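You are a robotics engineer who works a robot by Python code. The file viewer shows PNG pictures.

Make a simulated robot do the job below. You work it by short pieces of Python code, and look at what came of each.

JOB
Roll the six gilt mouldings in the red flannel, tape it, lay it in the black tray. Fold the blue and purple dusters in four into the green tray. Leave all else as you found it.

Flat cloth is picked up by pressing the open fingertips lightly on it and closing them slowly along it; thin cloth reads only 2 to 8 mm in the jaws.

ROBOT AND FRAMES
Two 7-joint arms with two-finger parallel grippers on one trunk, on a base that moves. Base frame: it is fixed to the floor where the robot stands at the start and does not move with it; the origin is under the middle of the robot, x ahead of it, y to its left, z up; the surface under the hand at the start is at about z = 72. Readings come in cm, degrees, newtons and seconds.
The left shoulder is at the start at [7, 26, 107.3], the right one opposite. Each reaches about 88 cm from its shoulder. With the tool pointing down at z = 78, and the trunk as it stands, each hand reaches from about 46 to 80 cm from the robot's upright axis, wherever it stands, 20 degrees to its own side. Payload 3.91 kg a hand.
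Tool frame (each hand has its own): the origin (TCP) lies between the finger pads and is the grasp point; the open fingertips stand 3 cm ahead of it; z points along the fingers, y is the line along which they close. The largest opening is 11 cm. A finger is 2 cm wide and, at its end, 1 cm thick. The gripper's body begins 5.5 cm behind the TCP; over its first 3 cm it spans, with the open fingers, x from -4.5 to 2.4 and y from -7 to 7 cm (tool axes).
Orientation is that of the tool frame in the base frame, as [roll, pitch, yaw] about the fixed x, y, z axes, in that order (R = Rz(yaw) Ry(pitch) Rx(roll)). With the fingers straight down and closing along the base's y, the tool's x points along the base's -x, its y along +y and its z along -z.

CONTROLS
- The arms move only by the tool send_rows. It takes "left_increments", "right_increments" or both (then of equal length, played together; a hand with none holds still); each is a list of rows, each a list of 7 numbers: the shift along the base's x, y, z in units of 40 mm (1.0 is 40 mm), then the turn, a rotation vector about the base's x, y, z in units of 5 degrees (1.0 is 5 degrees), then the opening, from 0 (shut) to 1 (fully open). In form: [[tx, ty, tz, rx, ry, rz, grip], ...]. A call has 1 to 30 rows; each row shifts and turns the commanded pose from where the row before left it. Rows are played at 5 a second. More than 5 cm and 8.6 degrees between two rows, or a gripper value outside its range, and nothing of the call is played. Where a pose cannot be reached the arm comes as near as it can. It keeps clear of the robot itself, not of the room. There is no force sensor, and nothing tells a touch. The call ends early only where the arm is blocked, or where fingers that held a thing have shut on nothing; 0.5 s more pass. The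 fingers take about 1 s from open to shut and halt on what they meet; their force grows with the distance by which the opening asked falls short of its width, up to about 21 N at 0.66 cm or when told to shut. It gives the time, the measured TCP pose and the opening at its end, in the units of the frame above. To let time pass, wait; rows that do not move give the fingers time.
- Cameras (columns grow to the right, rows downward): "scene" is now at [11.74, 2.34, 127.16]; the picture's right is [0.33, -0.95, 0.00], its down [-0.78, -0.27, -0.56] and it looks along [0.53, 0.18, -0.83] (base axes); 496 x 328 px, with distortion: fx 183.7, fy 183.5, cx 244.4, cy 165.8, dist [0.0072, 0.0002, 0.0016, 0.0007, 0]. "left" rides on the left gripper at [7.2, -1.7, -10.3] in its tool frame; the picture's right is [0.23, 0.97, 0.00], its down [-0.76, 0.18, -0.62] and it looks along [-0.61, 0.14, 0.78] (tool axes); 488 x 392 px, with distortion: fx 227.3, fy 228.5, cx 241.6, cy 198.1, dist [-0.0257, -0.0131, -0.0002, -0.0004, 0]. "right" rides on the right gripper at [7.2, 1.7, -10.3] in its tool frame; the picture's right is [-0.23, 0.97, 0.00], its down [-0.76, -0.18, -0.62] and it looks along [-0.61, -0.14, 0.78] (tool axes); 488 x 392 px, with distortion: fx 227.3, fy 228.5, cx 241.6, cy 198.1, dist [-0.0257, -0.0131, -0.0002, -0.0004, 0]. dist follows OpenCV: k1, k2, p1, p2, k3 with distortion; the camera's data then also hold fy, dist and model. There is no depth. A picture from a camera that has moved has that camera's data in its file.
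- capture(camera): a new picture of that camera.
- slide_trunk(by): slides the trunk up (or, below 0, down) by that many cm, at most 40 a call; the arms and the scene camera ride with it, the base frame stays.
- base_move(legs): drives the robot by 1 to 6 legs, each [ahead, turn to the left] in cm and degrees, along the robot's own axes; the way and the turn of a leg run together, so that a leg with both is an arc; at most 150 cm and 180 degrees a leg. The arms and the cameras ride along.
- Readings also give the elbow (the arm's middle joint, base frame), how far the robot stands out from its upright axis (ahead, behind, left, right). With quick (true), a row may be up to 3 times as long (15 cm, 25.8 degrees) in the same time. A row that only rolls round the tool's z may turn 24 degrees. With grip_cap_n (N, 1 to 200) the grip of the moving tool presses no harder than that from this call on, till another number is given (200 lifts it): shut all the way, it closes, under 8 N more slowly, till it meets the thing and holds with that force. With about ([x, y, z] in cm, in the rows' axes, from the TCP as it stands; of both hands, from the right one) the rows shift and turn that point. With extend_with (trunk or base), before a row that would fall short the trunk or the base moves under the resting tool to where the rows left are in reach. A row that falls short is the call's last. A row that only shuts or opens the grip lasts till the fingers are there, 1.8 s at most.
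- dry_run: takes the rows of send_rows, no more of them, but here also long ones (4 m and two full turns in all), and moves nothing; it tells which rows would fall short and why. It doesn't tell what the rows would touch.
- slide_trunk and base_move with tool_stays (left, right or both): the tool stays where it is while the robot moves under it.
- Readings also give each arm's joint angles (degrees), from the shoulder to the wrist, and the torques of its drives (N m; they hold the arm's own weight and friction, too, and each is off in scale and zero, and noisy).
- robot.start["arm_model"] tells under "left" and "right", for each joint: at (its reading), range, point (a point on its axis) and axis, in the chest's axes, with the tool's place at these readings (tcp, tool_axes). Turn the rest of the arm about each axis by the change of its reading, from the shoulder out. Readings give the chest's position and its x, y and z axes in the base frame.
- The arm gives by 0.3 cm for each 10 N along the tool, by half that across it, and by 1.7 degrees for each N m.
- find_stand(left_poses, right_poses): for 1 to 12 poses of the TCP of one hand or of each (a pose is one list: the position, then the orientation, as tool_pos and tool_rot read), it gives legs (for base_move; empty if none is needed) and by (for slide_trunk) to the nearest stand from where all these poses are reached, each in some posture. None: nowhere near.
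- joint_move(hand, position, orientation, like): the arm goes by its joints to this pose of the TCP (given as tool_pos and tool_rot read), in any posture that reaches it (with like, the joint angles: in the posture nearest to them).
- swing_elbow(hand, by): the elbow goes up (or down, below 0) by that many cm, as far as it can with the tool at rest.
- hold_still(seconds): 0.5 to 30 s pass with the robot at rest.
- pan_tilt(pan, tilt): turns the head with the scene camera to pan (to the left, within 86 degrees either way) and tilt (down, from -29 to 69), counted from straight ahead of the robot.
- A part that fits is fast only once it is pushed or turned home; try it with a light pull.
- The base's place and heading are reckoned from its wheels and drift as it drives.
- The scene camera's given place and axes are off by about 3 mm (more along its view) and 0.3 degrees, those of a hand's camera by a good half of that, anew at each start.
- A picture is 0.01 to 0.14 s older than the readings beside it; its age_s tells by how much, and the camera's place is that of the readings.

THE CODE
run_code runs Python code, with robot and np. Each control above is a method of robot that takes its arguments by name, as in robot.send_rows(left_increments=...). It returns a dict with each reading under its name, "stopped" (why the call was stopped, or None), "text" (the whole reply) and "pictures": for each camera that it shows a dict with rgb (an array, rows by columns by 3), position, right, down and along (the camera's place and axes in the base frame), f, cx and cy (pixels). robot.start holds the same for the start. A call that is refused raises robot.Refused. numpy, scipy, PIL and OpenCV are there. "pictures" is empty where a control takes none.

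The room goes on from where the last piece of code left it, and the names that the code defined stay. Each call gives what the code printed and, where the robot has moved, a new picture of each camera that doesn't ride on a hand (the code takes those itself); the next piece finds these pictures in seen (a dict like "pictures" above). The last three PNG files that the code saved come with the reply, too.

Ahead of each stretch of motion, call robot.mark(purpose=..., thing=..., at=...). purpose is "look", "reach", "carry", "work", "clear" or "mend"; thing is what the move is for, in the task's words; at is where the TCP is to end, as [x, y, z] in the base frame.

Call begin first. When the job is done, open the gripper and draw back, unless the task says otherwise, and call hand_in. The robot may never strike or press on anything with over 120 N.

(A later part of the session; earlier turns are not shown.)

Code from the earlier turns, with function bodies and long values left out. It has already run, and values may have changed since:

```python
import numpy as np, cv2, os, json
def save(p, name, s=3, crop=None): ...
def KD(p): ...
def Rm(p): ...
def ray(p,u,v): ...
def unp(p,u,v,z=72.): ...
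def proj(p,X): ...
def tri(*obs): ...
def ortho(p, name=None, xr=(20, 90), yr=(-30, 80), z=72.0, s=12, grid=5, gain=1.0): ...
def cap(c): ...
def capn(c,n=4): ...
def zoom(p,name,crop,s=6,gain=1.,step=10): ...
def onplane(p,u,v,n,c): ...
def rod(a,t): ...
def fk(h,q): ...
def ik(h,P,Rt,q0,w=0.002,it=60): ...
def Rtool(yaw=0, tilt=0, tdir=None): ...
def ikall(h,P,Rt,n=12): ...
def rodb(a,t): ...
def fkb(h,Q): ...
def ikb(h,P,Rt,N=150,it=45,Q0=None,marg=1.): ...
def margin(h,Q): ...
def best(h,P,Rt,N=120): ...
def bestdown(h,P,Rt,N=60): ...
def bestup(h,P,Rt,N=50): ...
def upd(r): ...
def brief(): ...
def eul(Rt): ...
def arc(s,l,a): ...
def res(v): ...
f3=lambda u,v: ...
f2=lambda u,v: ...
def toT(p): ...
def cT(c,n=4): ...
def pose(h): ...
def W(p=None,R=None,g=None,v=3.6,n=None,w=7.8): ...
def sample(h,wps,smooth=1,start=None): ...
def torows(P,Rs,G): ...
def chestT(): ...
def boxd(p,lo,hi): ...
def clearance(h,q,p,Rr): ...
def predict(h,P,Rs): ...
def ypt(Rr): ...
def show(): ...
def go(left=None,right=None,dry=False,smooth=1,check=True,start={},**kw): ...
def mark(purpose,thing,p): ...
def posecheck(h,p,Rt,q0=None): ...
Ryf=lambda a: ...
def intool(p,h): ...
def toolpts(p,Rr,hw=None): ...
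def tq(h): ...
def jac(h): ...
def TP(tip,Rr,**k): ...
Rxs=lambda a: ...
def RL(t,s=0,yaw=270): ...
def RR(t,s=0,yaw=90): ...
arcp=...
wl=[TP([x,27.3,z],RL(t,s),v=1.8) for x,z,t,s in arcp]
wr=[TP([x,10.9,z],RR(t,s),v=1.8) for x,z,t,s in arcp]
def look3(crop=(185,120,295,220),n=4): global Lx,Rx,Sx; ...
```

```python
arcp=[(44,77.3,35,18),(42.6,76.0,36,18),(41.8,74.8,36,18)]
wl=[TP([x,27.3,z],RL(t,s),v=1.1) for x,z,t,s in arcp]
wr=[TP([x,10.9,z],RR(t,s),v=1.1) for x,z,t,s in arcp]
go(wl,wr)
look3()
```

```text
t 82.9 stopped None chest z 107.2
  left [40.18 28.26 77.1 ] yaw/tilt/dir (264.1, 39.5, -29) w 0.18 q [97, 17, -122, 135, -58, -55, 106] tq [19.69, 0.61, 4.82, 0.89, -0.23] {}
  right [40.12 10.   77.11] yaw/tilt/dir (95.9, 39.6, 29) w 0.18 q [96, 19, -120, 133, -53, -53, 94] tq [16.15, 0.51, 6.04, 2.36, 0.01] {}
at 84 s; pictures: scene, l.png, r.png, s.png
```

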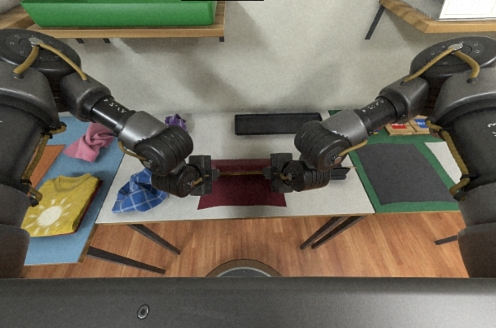

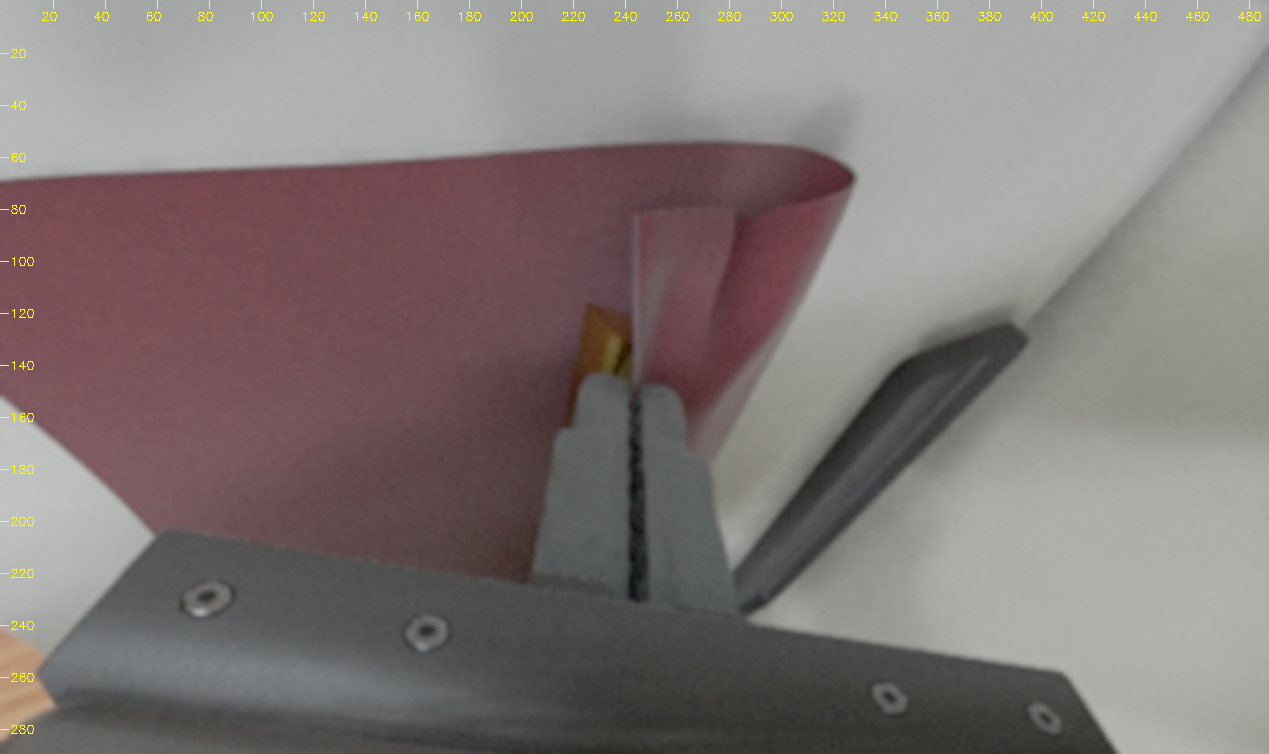

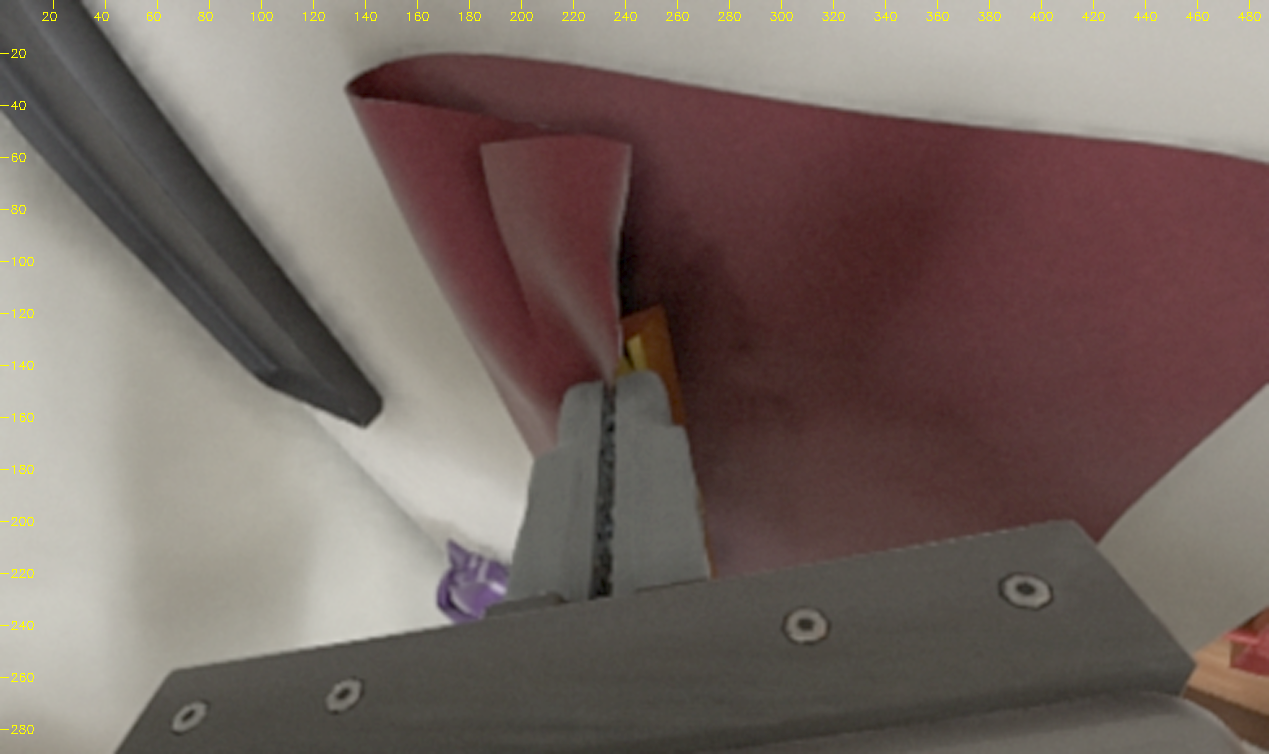

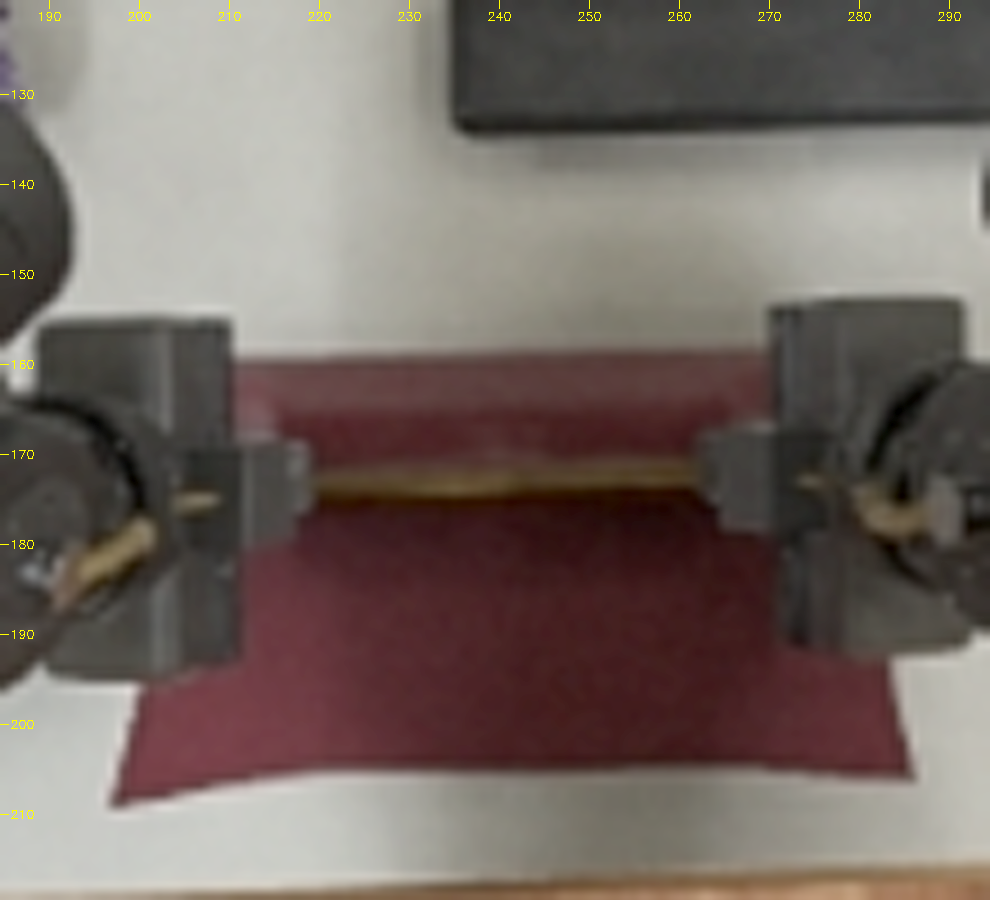

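```python
wl=[TP([41.6,27.3,73.5],RL(36,18),v=.5),W(n=1)]
wr=[TP([41.6,10.9,73.5],RR(36,18),v=.5),W(n=1)]
go(wl,wr,check=False)
La=cT('left',2);Ra=cT('right',2)
mark('clear','red flannel',[44,31,82])
wl=[TP([41.2,27.3,73.9],RL(36,18),g=1.4,n=2),TP([39.3,28.3,76.5],RL(32,16),v=1.6),TP([42,30.3,79],RL(10,10),g=3.3,v=2)]
wr=[TP([41.2,10.9,73.9],RR(36,18),g=1.4,n=2),TP([39.3,9.9,76.5],RR(32,16),v=1.6),TP([42,7.9,79],RR(10,10),g=3.3,v=2)]
go(wl,wr)
look3()
```

```text
t 87.8 stopped None chest z 107.19
  left [41.55 30.79 81.84] yaw/tilt/dir (269.1, 13.8, -45) w 3.26 q [109, 23, -117, 124, -56, -7, 99] tq [20.7, -0.68, 6.58, -0.7, 0.08] {}
  right [41.61  7.3  81.68] yaw/tilt/dir (90.9, 14.1, 45) w 3.29 q [108, 21, -116, 121, -55, -6, 94] tq [17.43, -0.79, 7.89, 0.29, 0.33] {}
at 88 s; pictures: scene, l.png, r.png, s.png
```

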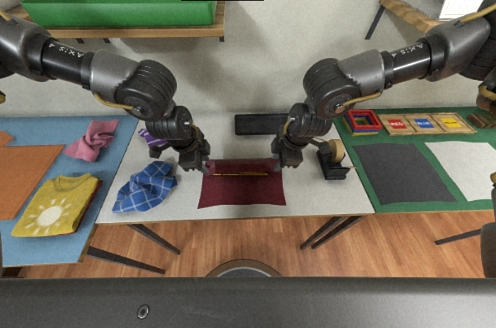

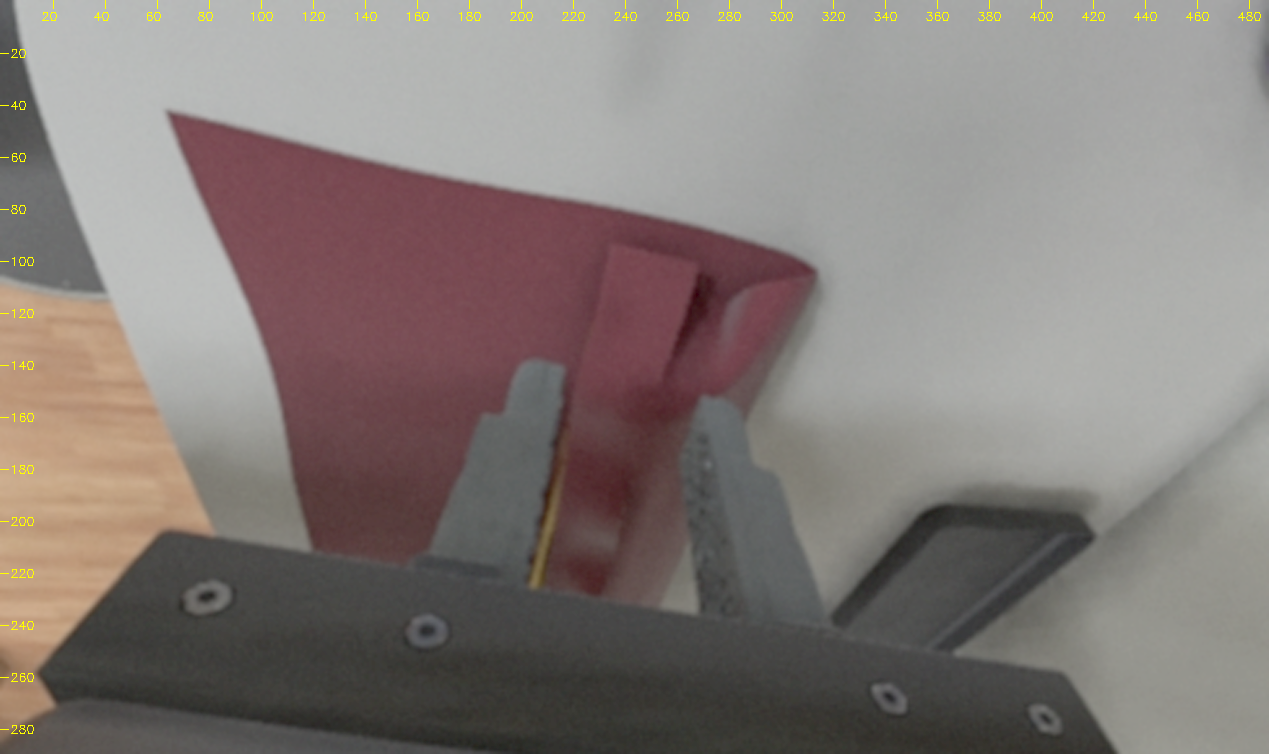

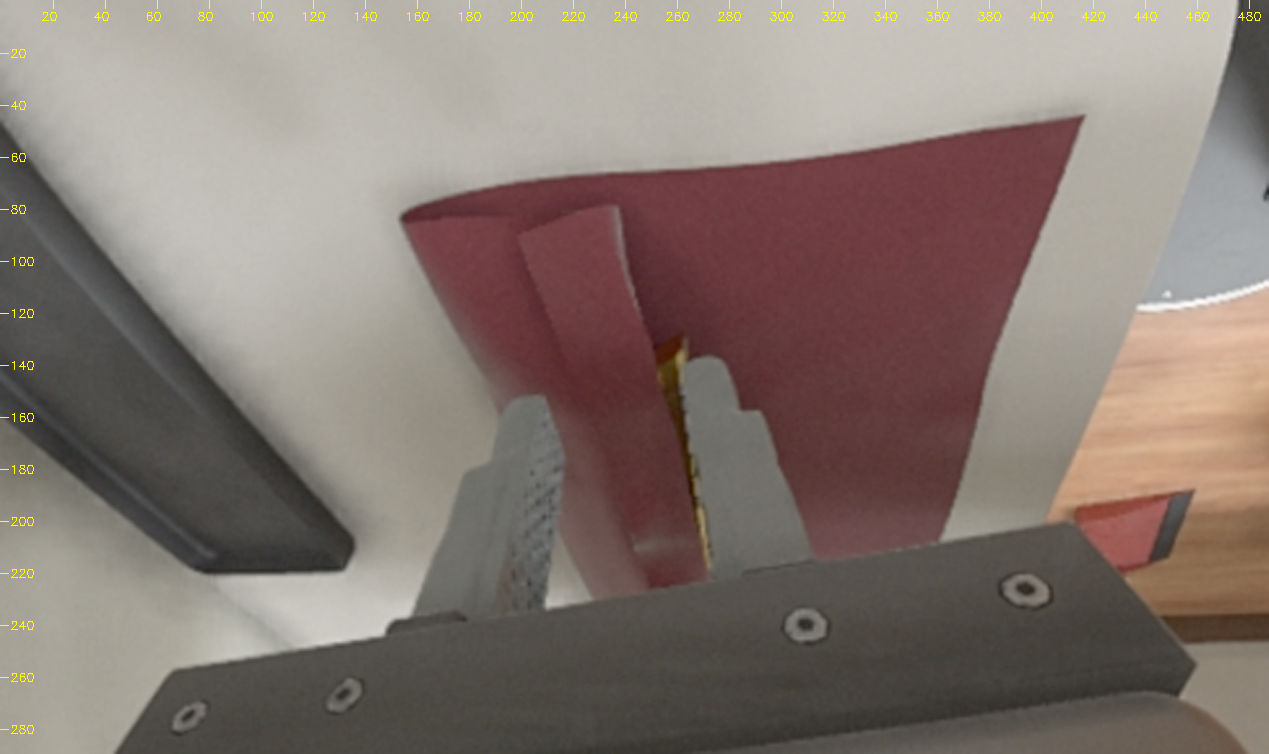

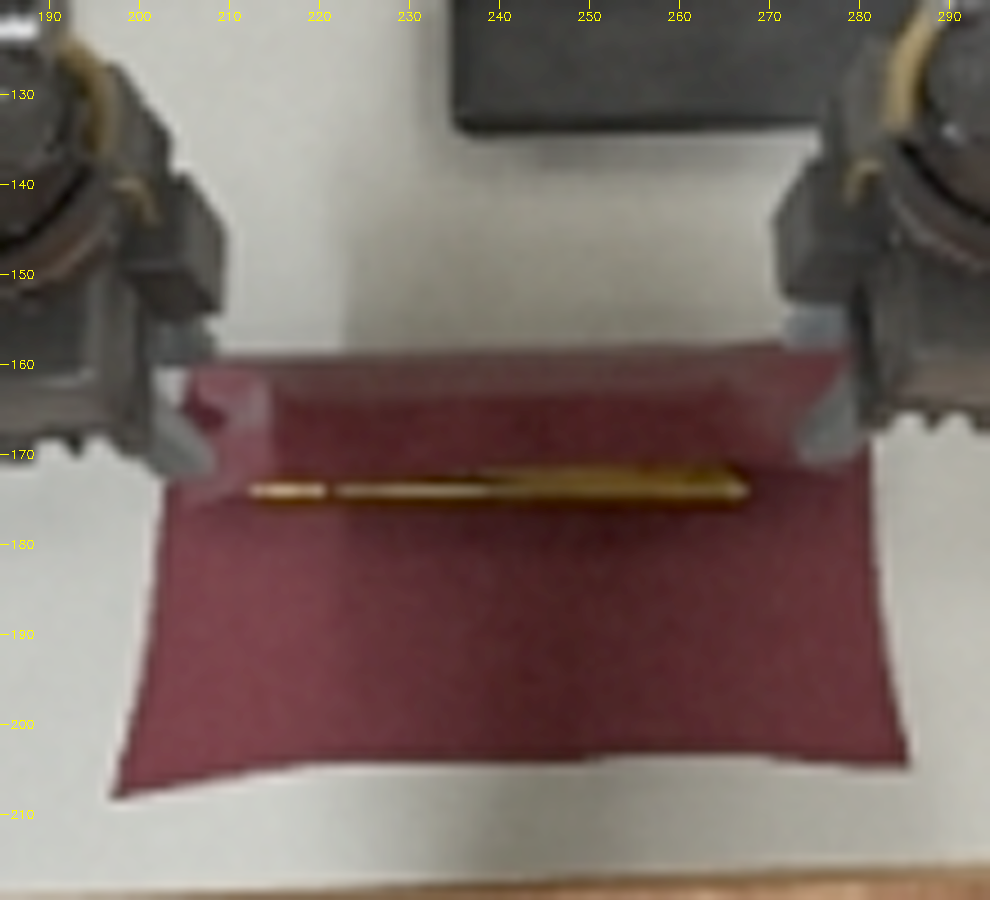

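```python
Lx=cT('left',10);Rx=cT('right',10);Sx=cT('scene',12)
def zoomc(p,name,crop,s=6,step=10,lo=1,hi=99):
    x0,y0,x1,y1=crop;q=dict(p);im=p['rgb'].astype(float);g=im.mean(2)
    sub=im[y0:y1,x0:x1];red=(sub[...,0]>1.4*sub[...,1])
    v=np.percentile(sub[...,0][red],hi) if red.sum()>50 else 128
    q['rgb']=np.clip(im*230/v,0,255).astype(np.uint8);return zoom(q,name,crop,s,1,step)
zoomc(Lx,'l.png',(190,70,330,240),6);zoomc(Rx,'r.png',(140,55,290,235),6);zoomc(Sx,'s.png',(195,148,290,190),13);
print(Lx['position'],Rx['position'])
```

```text
[38.44 39.68 90.35] [38.43 -1.72 90.15]
at 88 s; pictures: l.png, r.png, s.png
```

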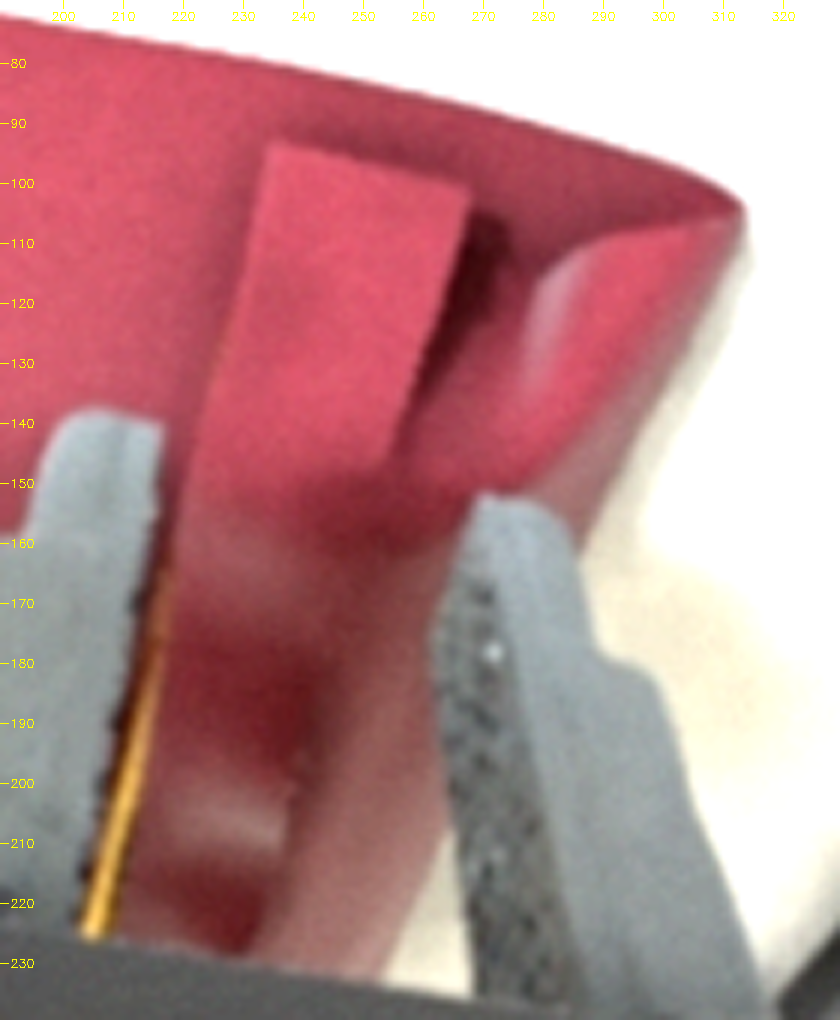

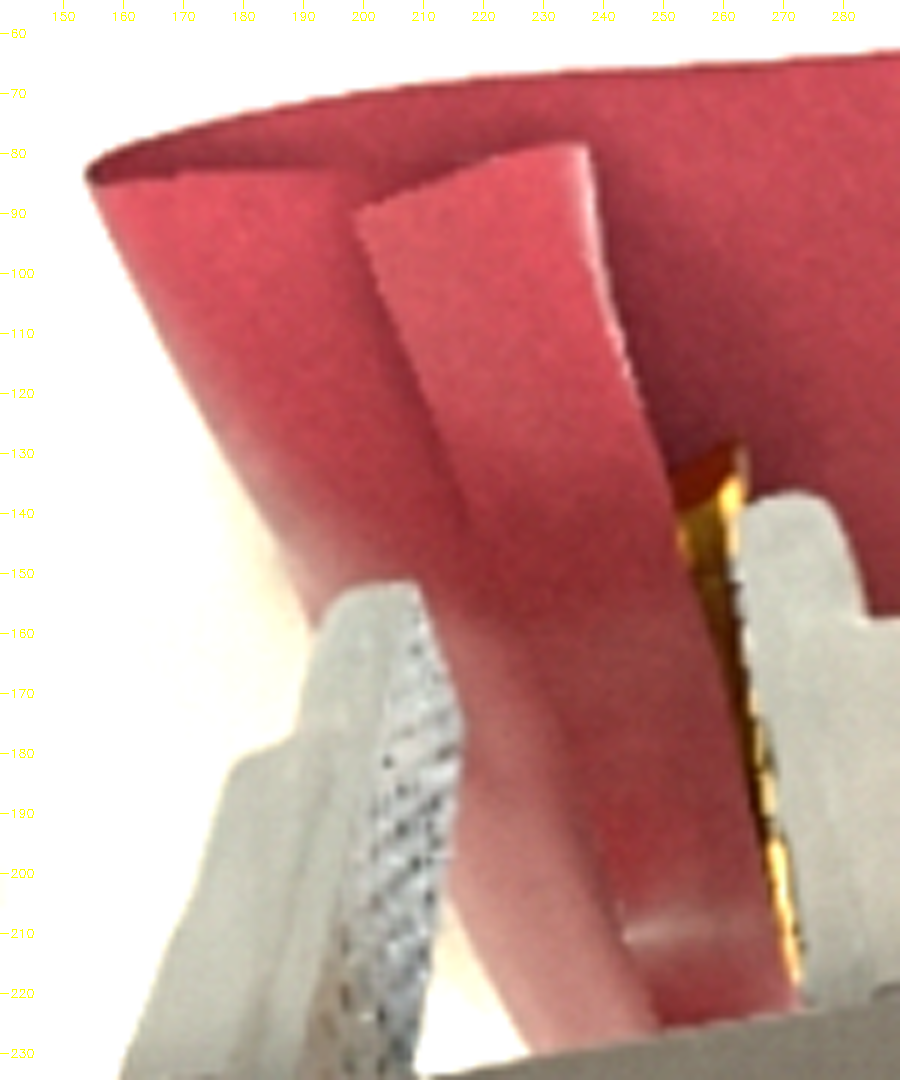

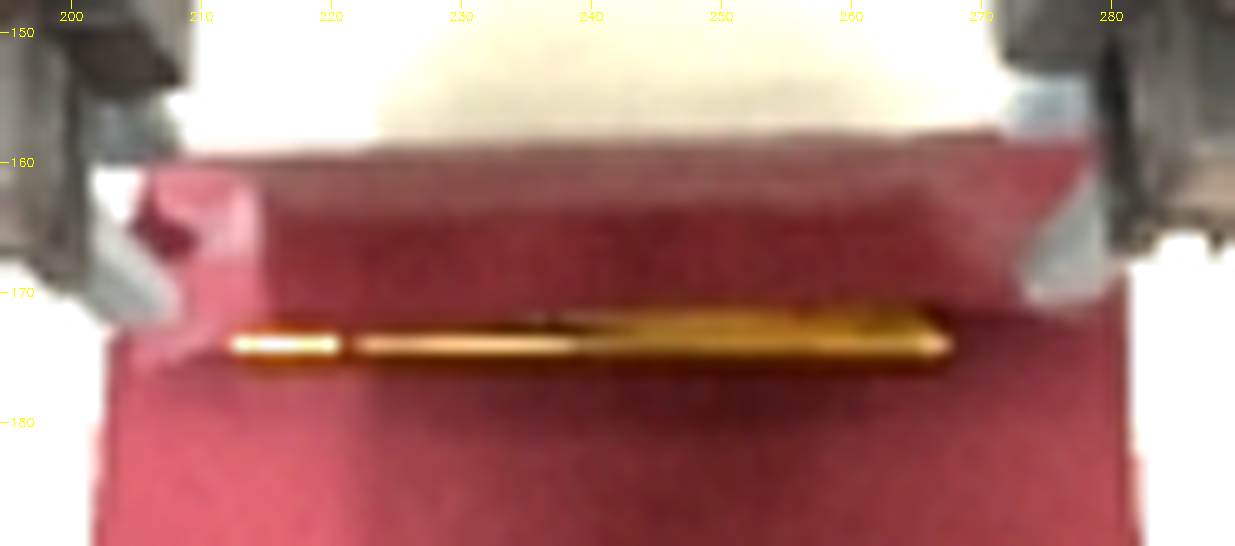

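```python
for z in (73,74,75):
    print(z,'L crest',unp(Lx,234.5,93.5,z),'hem corner',unp(Lx,268,101,z),'fold',unp(Lx,313.5,105,z),'hem mid',unp(Lx,254,146,z))
    print(z,'R crest',unp(Rx,237,79,z),'hem corner',unp(Rx,198.5,89.5,z),'fold',unp(Rx,154,83.5,z),'hem mid',unp(Rx,217,140,z))
print(tri((Lx,234.5,93.5),(Sx,205.5,175.7)), tri((Lx,268,101),(Sx,206,167.5)))
print('M2 right tip',tri((Rx,262.5,133),(Sx,267.5,174)))
for u,v in [(215,175.5),(240,175.5),(265,175.5),(220,204),(240,204),(262,203),(197,208),(285.5,204.7)]: print(u,v,unp(Sx,u,v,72.2))
for u,v in [(215,159.5),(240,158.7),(265,158)]: print(u,v,unp(Sx,u,v,73.8),unp(Sx,u,v,74.8))
print(unp(Lx,*(np.array([167,111])/2.6-.3),72.2),unp(Rx,*(np.array([1084,116])/2.6-.3),72.2))
ortho(Lx,'l.png',xr=(28,54),yr=(14,38),z=72.2,s=36,gain=1.9,grid=2);ortho(Rx,'r.png',xr=(28,54),yr=(0,24),z=72.2,s=36,gain=1.6,grid=2);
```

```text
73 L crest [41.97 31.93 73.  ] hem corner [44.8  31.79 73.  ] fold [48.83 32.12 73.  ] hem mid [44.85 27.29 73.  ]
73 R crest [42.62  4.78 73.  ] hem corner [45.82  5.03 73.  ] fold [49.23  3.94 73.  ] hem mid [45.8   9.79 73.  ]
74 L crest [41.77 32.38 74.  ] hem corner [44.43 32.24 74.  ] fold [48.23 32.55 74.  ] hem mid [44.48 28.   74.  ]
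74 R crest [42.38  4.4  74.  ] hem corner [45.38  4.63 74.  ] fold [48.6   3.61 74.  ] hem mid [45.37  9.12 74.  ]
75 L crest [41.57 32.83 75.  ] hem corner [44.07 32.7  75.  ] fold [47.63 32.99 75.  ] hem mid [44.11 28.72 75.  ]
75 R crest [42.13  4.02 75.  ] hem corner [44.95  4.24 75.  ] fold [47.97  3.28 75.  ] hem mid [44.94  8.45 75.  ]
(array([41.99, 31.8 , 72.59]), [0.07, 0.07]) (array([44.82, 31.83, 73.24]), [0.12, 0.12])
M2 right tip (array([41.7 , 10.02, 72.56]), [0.15, 0.15])
215 175.5 [42.13 28.58 72.2 ]
240 175.5 [41.81 19.77 72.2 ]
265 175.5 [41.5  10.96 72.2 ]
220 204 [31.33 26.38 72.2 ]
240 204 [31.11 20.   72.2 ]
262 203 [31.2  12.96 72.2 ]
197 208 [30.26 33.55 72.2 ]
285.5 204.7 [30.37  5.55 72.2 ]
215 159.5 [48.  28.7 73.8] [47.24 28.52 74.8 ]
240 158.7 [48.03 19.6  73.8 ] [47.27 19.6  74.8 ]
265 158 [48.03 10.45 73.8 ] [47.27 10.62 74.8 ]
[30.34 33.26 72.2 ] [30.6   4.72 72.2 ]
at 88 s; pictures: l.png, r.png
```

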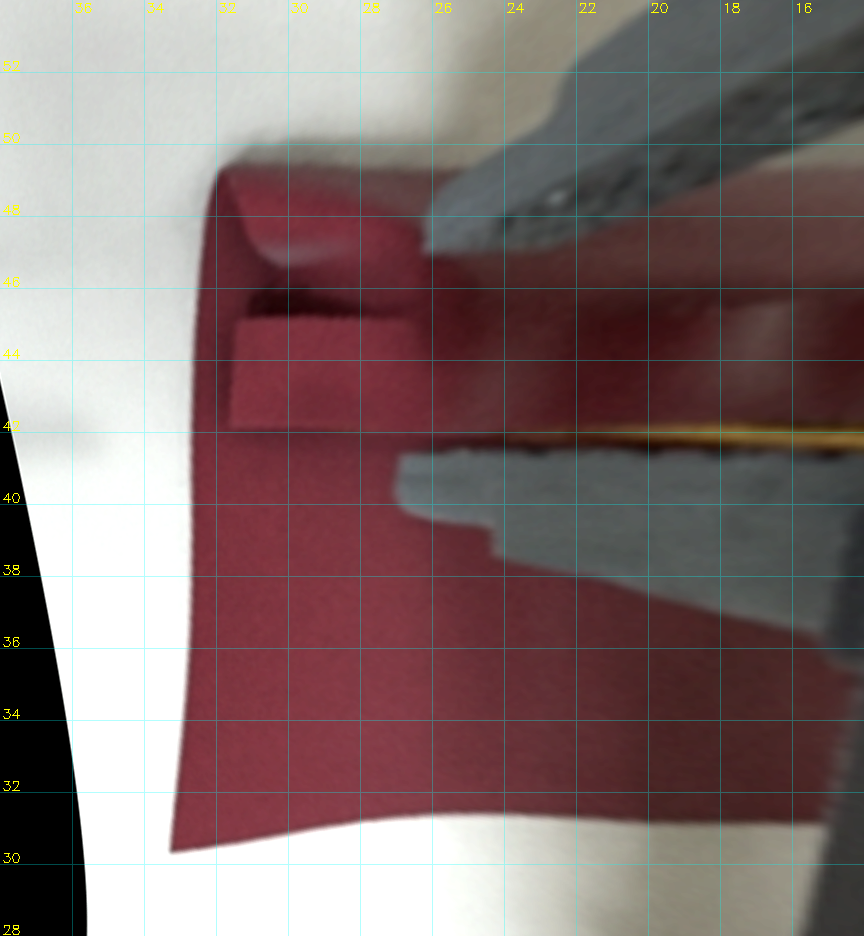

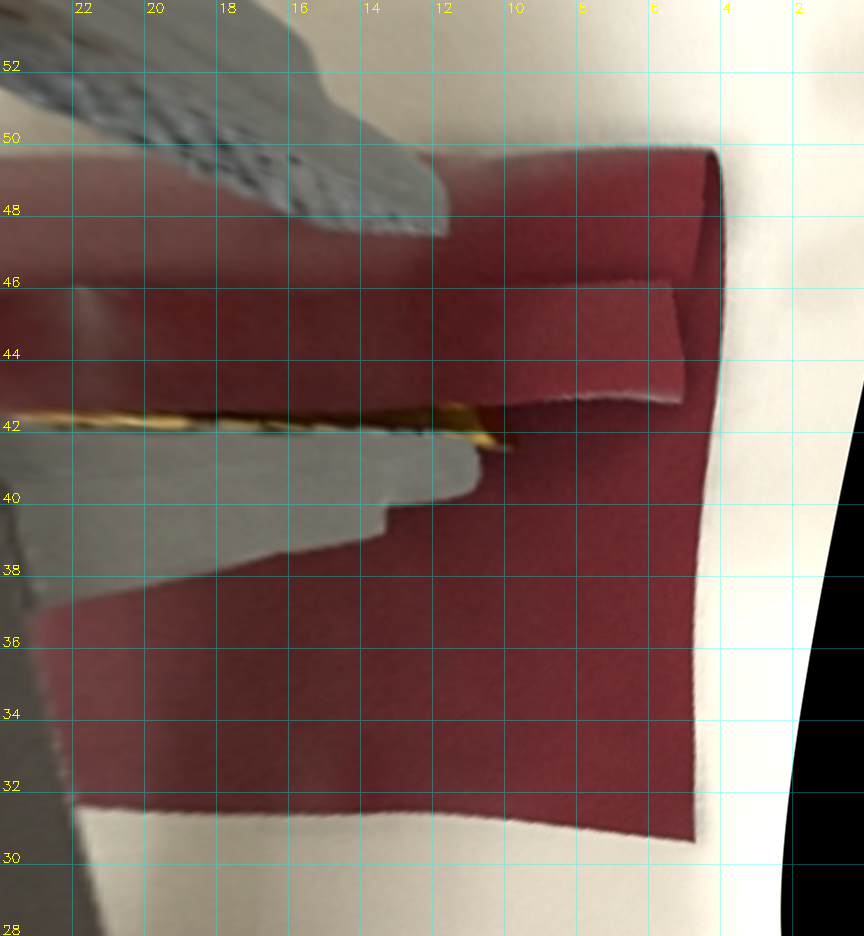

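```python
mark('work','turn the flannel hem down over the mouldings',[41,31.5,76])
wl=[TP([46.5,30.4,76.2],RL(0,24),g=0,v=2,n=4),TP([46.4,30.4,73.25],RL(0,25),v=1.2),W(n=1),TP([42.6,30.4,73.4],RL(0,25),v=.8)]
wr=[TP([47.1,7.6,76.2],RR(0,24),g=0,v=2,n=4),TP([47.0,7.6,73.3],RR(0,25),v=1.2),W(n=1),TP([43.0,7.6,73.4],RR(0,25),v=.8)]
go(wl,wr,dry=True)
go(wl,wr)
def look3(crop=(185,135,295,215),n=6,hc=(100,20,400,260)):
    global Lx,Rx,Sx
    Lx=cT('left',n);Rx=cT('right',n);Sx=cT('scene',n+2)
    zoomc(Lx,'l.png',hc,3.6,20);zoomc(Rx,'r.png',(488-hc[2],hc[1],488-hc[0],hc[3]),3.6,20)
    zoomc(Sx,'s.png',crop,int(1100/(crop[2]-crop[0])))
look3()
```

```text
rows {'left': 13, 'right': 14}
 pred left err 0.0 margin 19 {'shelfL': 5.7, 'tray': 7.9, 'table': 7.9} q [97, 34, -117, 115, -42, 0, 79]
 pred right err 0.0 margin 22 {'table': 8.0} q [97, 31, -116, 110, -42, 4, 76]
every row is in reach
t 91.0 stopped None chest z 107.55
  left [42.67 31.7  76.16] yaw/tilt/dir (270.1, 24.8, -90) w 0.0 q [96, 34, -116, 114, -43, 0, 79] tq [21.4, -1.24, 7.24, 0.32, 0.64] {}
  right [43.    6.39 76.14] yaw/tilt/dir (90.3, 24.7, 90) w 0.0 q [96, 31, -116, 110, -43, 4, 75] tq [19.04, -0.32, 9.44, 1.19, 0.81] {}
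at 91 s; pictures: scene, l.png, r.png, s.png
```

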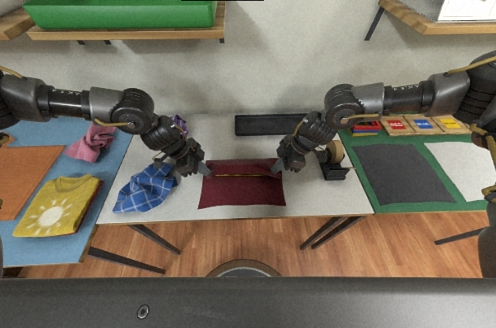

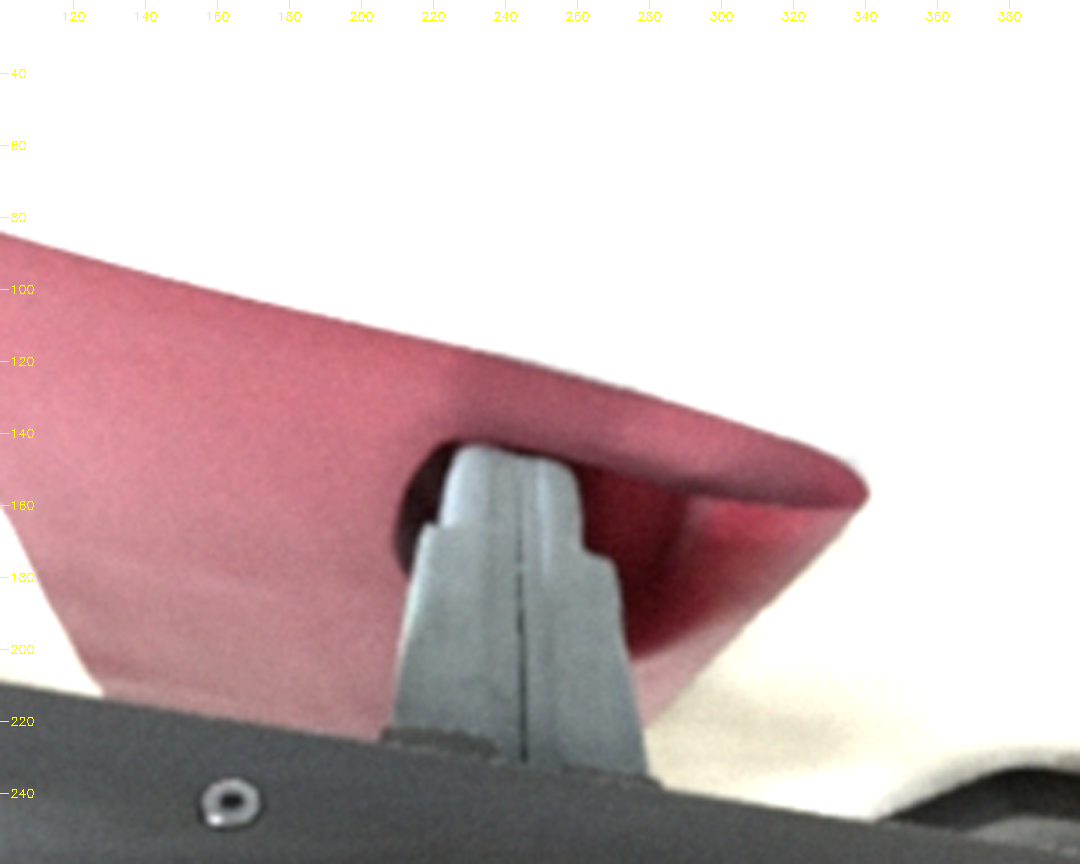

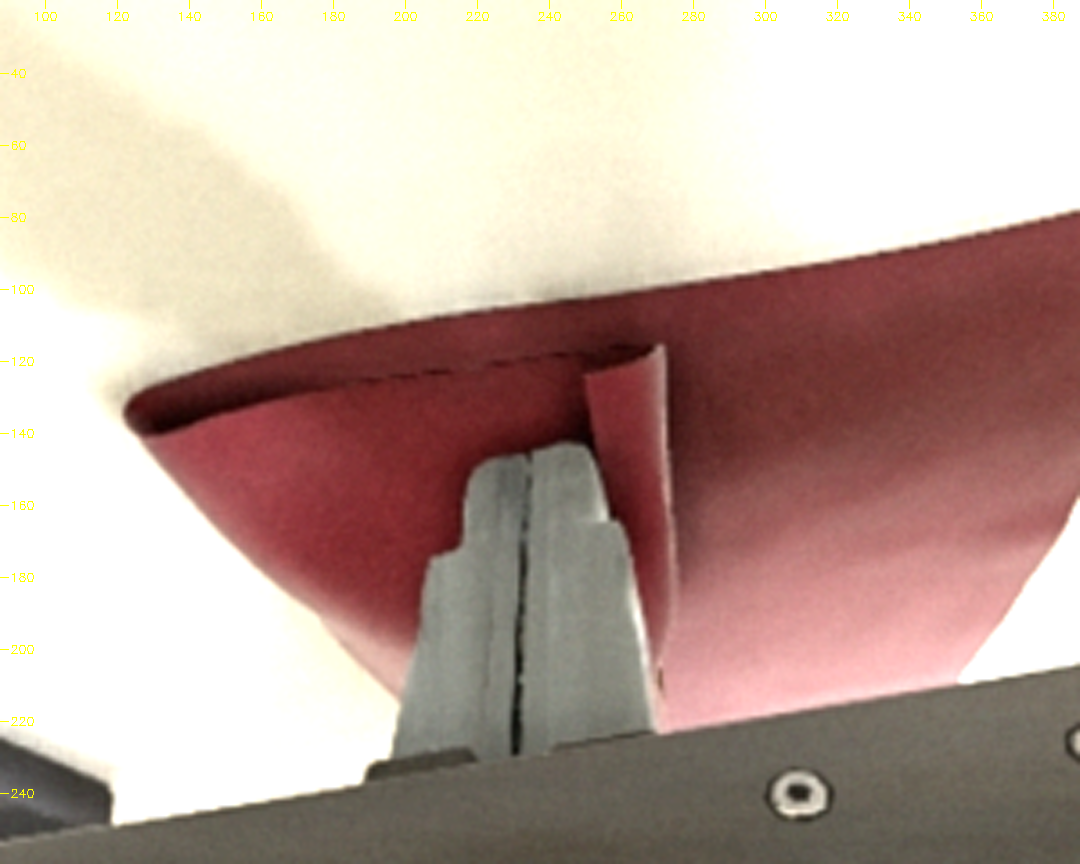

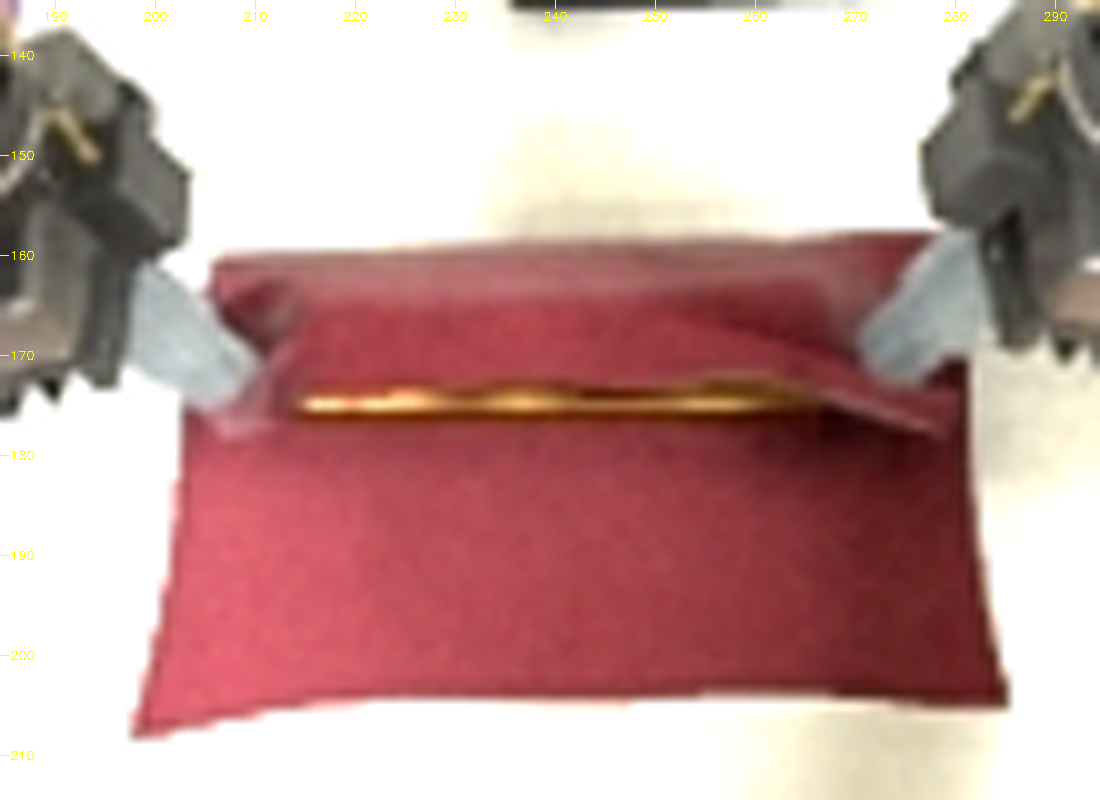

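```python
wl=[TP([41.0,30.2,73.6],RL(0,25),v=.8),TP([40.2,28.5,73.9],RL(0,25),v=.9),TP([40.2,26.5,74.0],RL(0,25),v=1)]
wr=[TP([41.0,7.9,73.6],RR(0,25),v=1),TP([40.0,9.7,73.9],RR(0,25),v=.9),TP([40.0,11.7,74.0],RR(0,25),v=1)]
go(wl,wr)
look3()
```

```text
t 93.4 stopped None chest z 107.29
  left [40.11 27.82 76.61] yaw/tilt/dir (270.0, 25.1, -90) w 0.0 q [96, 30, -115, 118, -43, -4, 86] tq [20.88, -0.4, 7.42, 0.0, 0.78] {}
  right [40.01 10.5  76.74] yaw/tilt/dir (89.7, 25.2, 90) w 0.0 q [96, 27, -114, 116, -43, -2, 84] tq [17.27, -0.48, 8.9, 1.13, 0.99] {}
at 93 s; pictures: scene, l.png, r.png, s.png
```

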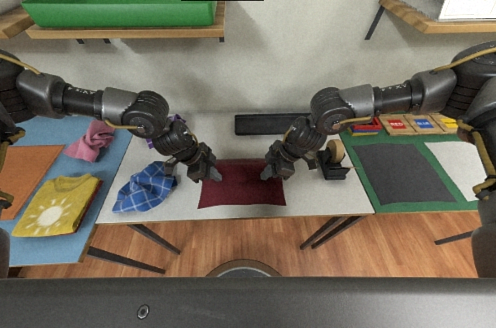

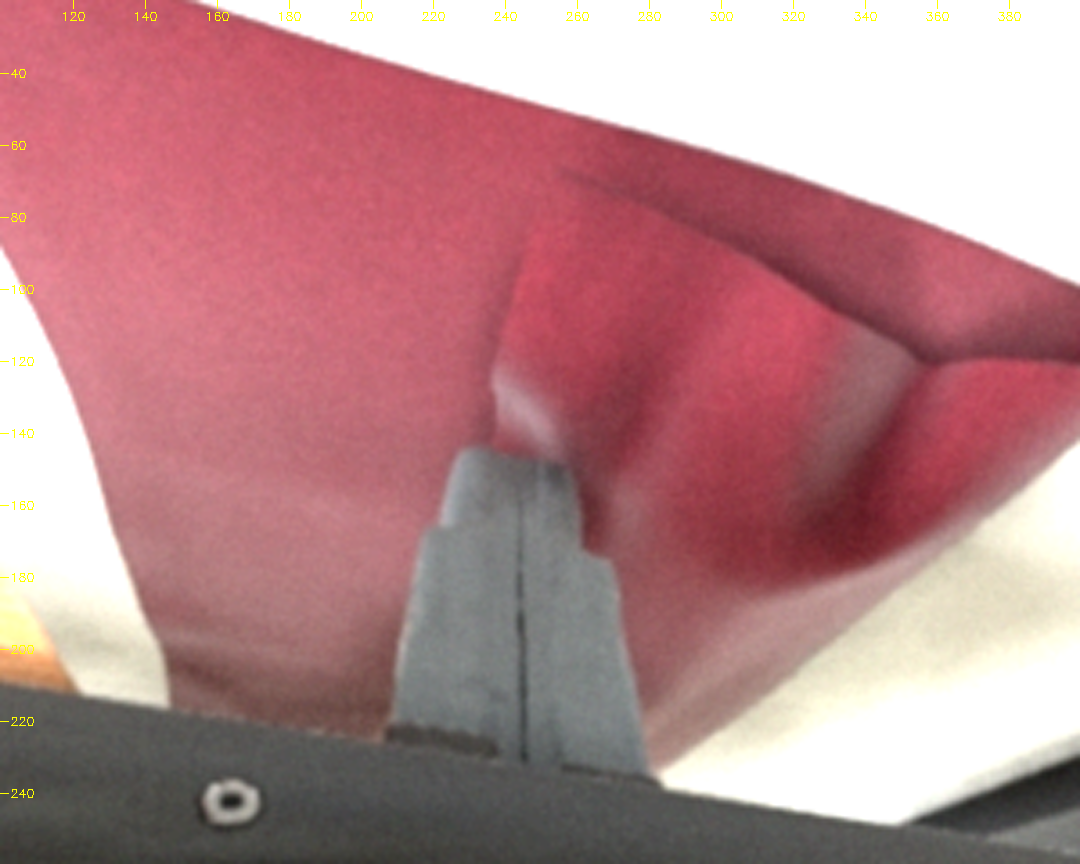

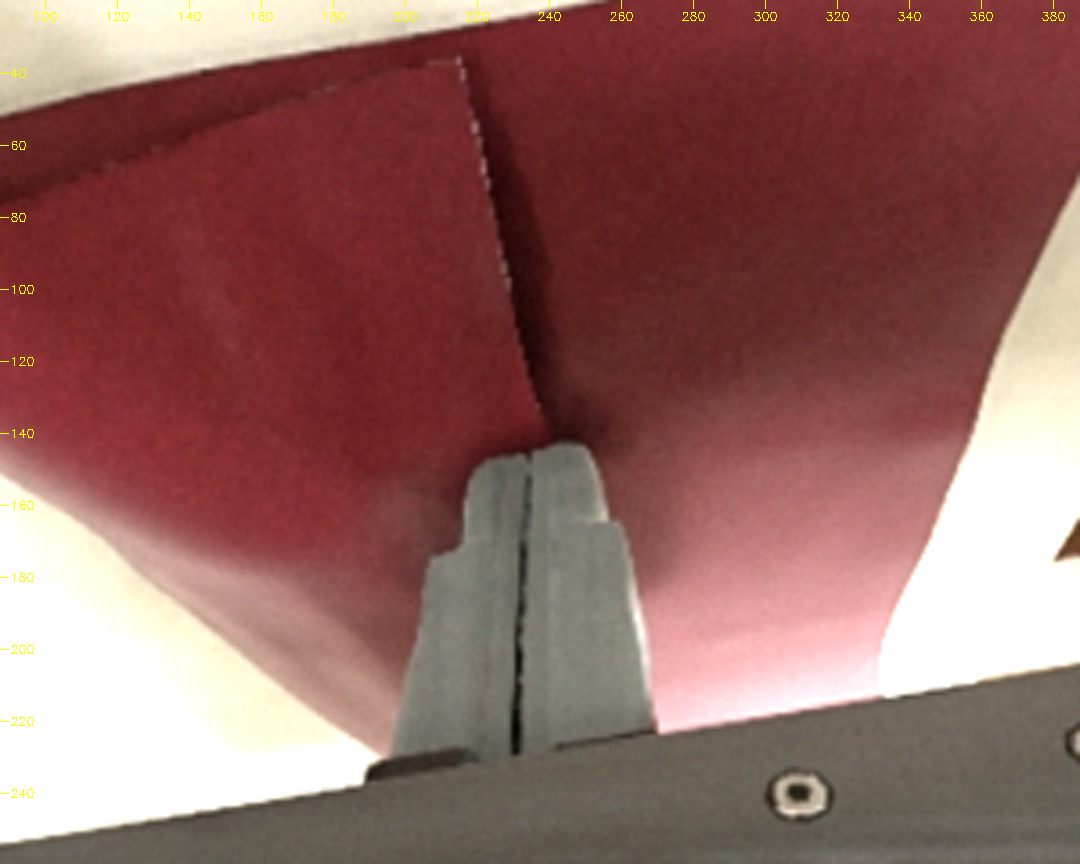

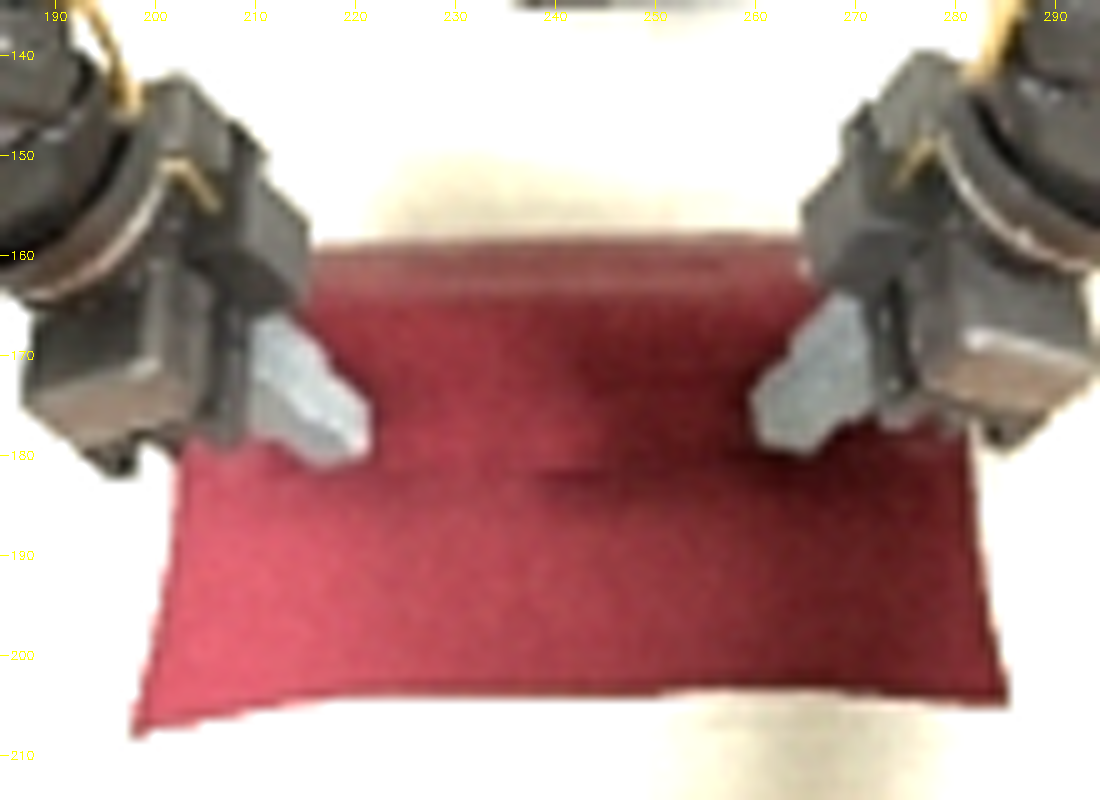

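```python
YL,YR=24.3,13.9
wl=[TP([40.3,26.3,76.6],RL(0,24),v=1.5),TP([44.1,YL,77.6],RL(0,20),g=9.8,v=1.5,n=4),TP([44.1,YL,72.72],RL(0,20),v=1.3)]
wr=[TP([40.2,11.9,76.6],RR(0,24),v=1.5),TP([44.1,YR,77.6],RR(0,20),g=9.8,v=1.5,n=4),TP([44.1,YR,72.72],RR(0,20),v=1.3)]
def turn(h,y,piv0,piv1,w,t0,t1,s=20,n=10):
    out=[]
    for i in range(1,n+1):
        f=i/n;t=t0+(t1-t0)*f;a=np.radians(t);pv=np.array(piv0)+(np.array(piv1)-np.array(piv0))*f;k=np.sin(np.radians(s))
        x=pv[0]+(w/2+1)*np.cos(a)-k*np.sin(a);z=pv[1]+(w/2+1)*np.sin(a)+k*np.cos(a)
        out.append(TP([x,y,z],(RL if h=='left' else RR)(t,s)))
    return out
tl=turn('left',YL,(41.55,72.38),(45,72.4),5.9,0,62);tr=turn('right',YR,(41.55,72.38),(45,72.4),5.9,0,62)
go(wl+tl,wr+tr,dry=True)
```

```text
rows {'left': 20, 'right': 20}
 pred left err 0.0 margin 15 {'shelfL': 6.3, 'table': 2.5} q [86, 15, -122, 128, -54, -87, 88]
 pred right err 0.0 margin 2 {'table': 2.5} q [101, -4, -145, 127, -41, -83, 106]
right hand would fall short: row 20 (row 20: the arm can't take that pose from this posture; short by 0.2 cm and 5.0 degrees; another posture of the arm reaches the last pose; with extend_with the robot looks for a place from which the rows are in reach)
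at 93 s; pictures: scene
```

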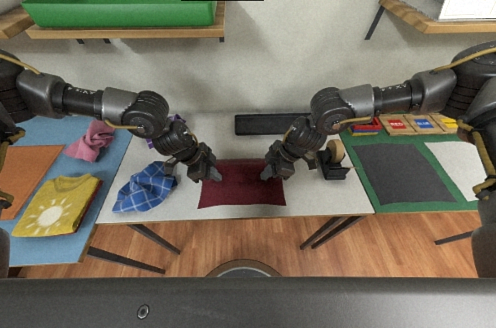

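```python
mark('reach','flannel roll',[45.5,YL+1,75.5])
go(wl,wr,check=False)
Lb=cT('left',3);Rb=cT('right',3)
wl=[TP([45.5,YL,72.72],RL(0,20),g=5.2,n=6),W(n=1)]
wr=[TP([45.5,YR,72.72],RR(0,20),g=5.2,n=6),W(n=1)]
ok=True
zoomc(Lb,'l.png',(0,0,488,290),2.4,20);zoomc(Rb,'r.png',(0,0,488,290),2.4,20);show()
```

```text
t 95.7 stopped None chest z 107.06
  left [44.18 25.31 75.53] yaw/tilt/dir (270.0, 20.2, -90) w 9.8 q [97, 22, -115, 107, -46, 1, 86] tq [22.96, -0.46, 7.25, -0.07, 0.49] {}
  right [44.12 12.86 75.55] yaw/tilt/dir (90.2, 19.9, 90) w 9.8 q [97, 18, -116, 104, -46, 4, 83] tq [19.0, 0.09, 8.52, 1.08, 0.72] {}
at 96 s; pictures: scene, l.png, r.png
```

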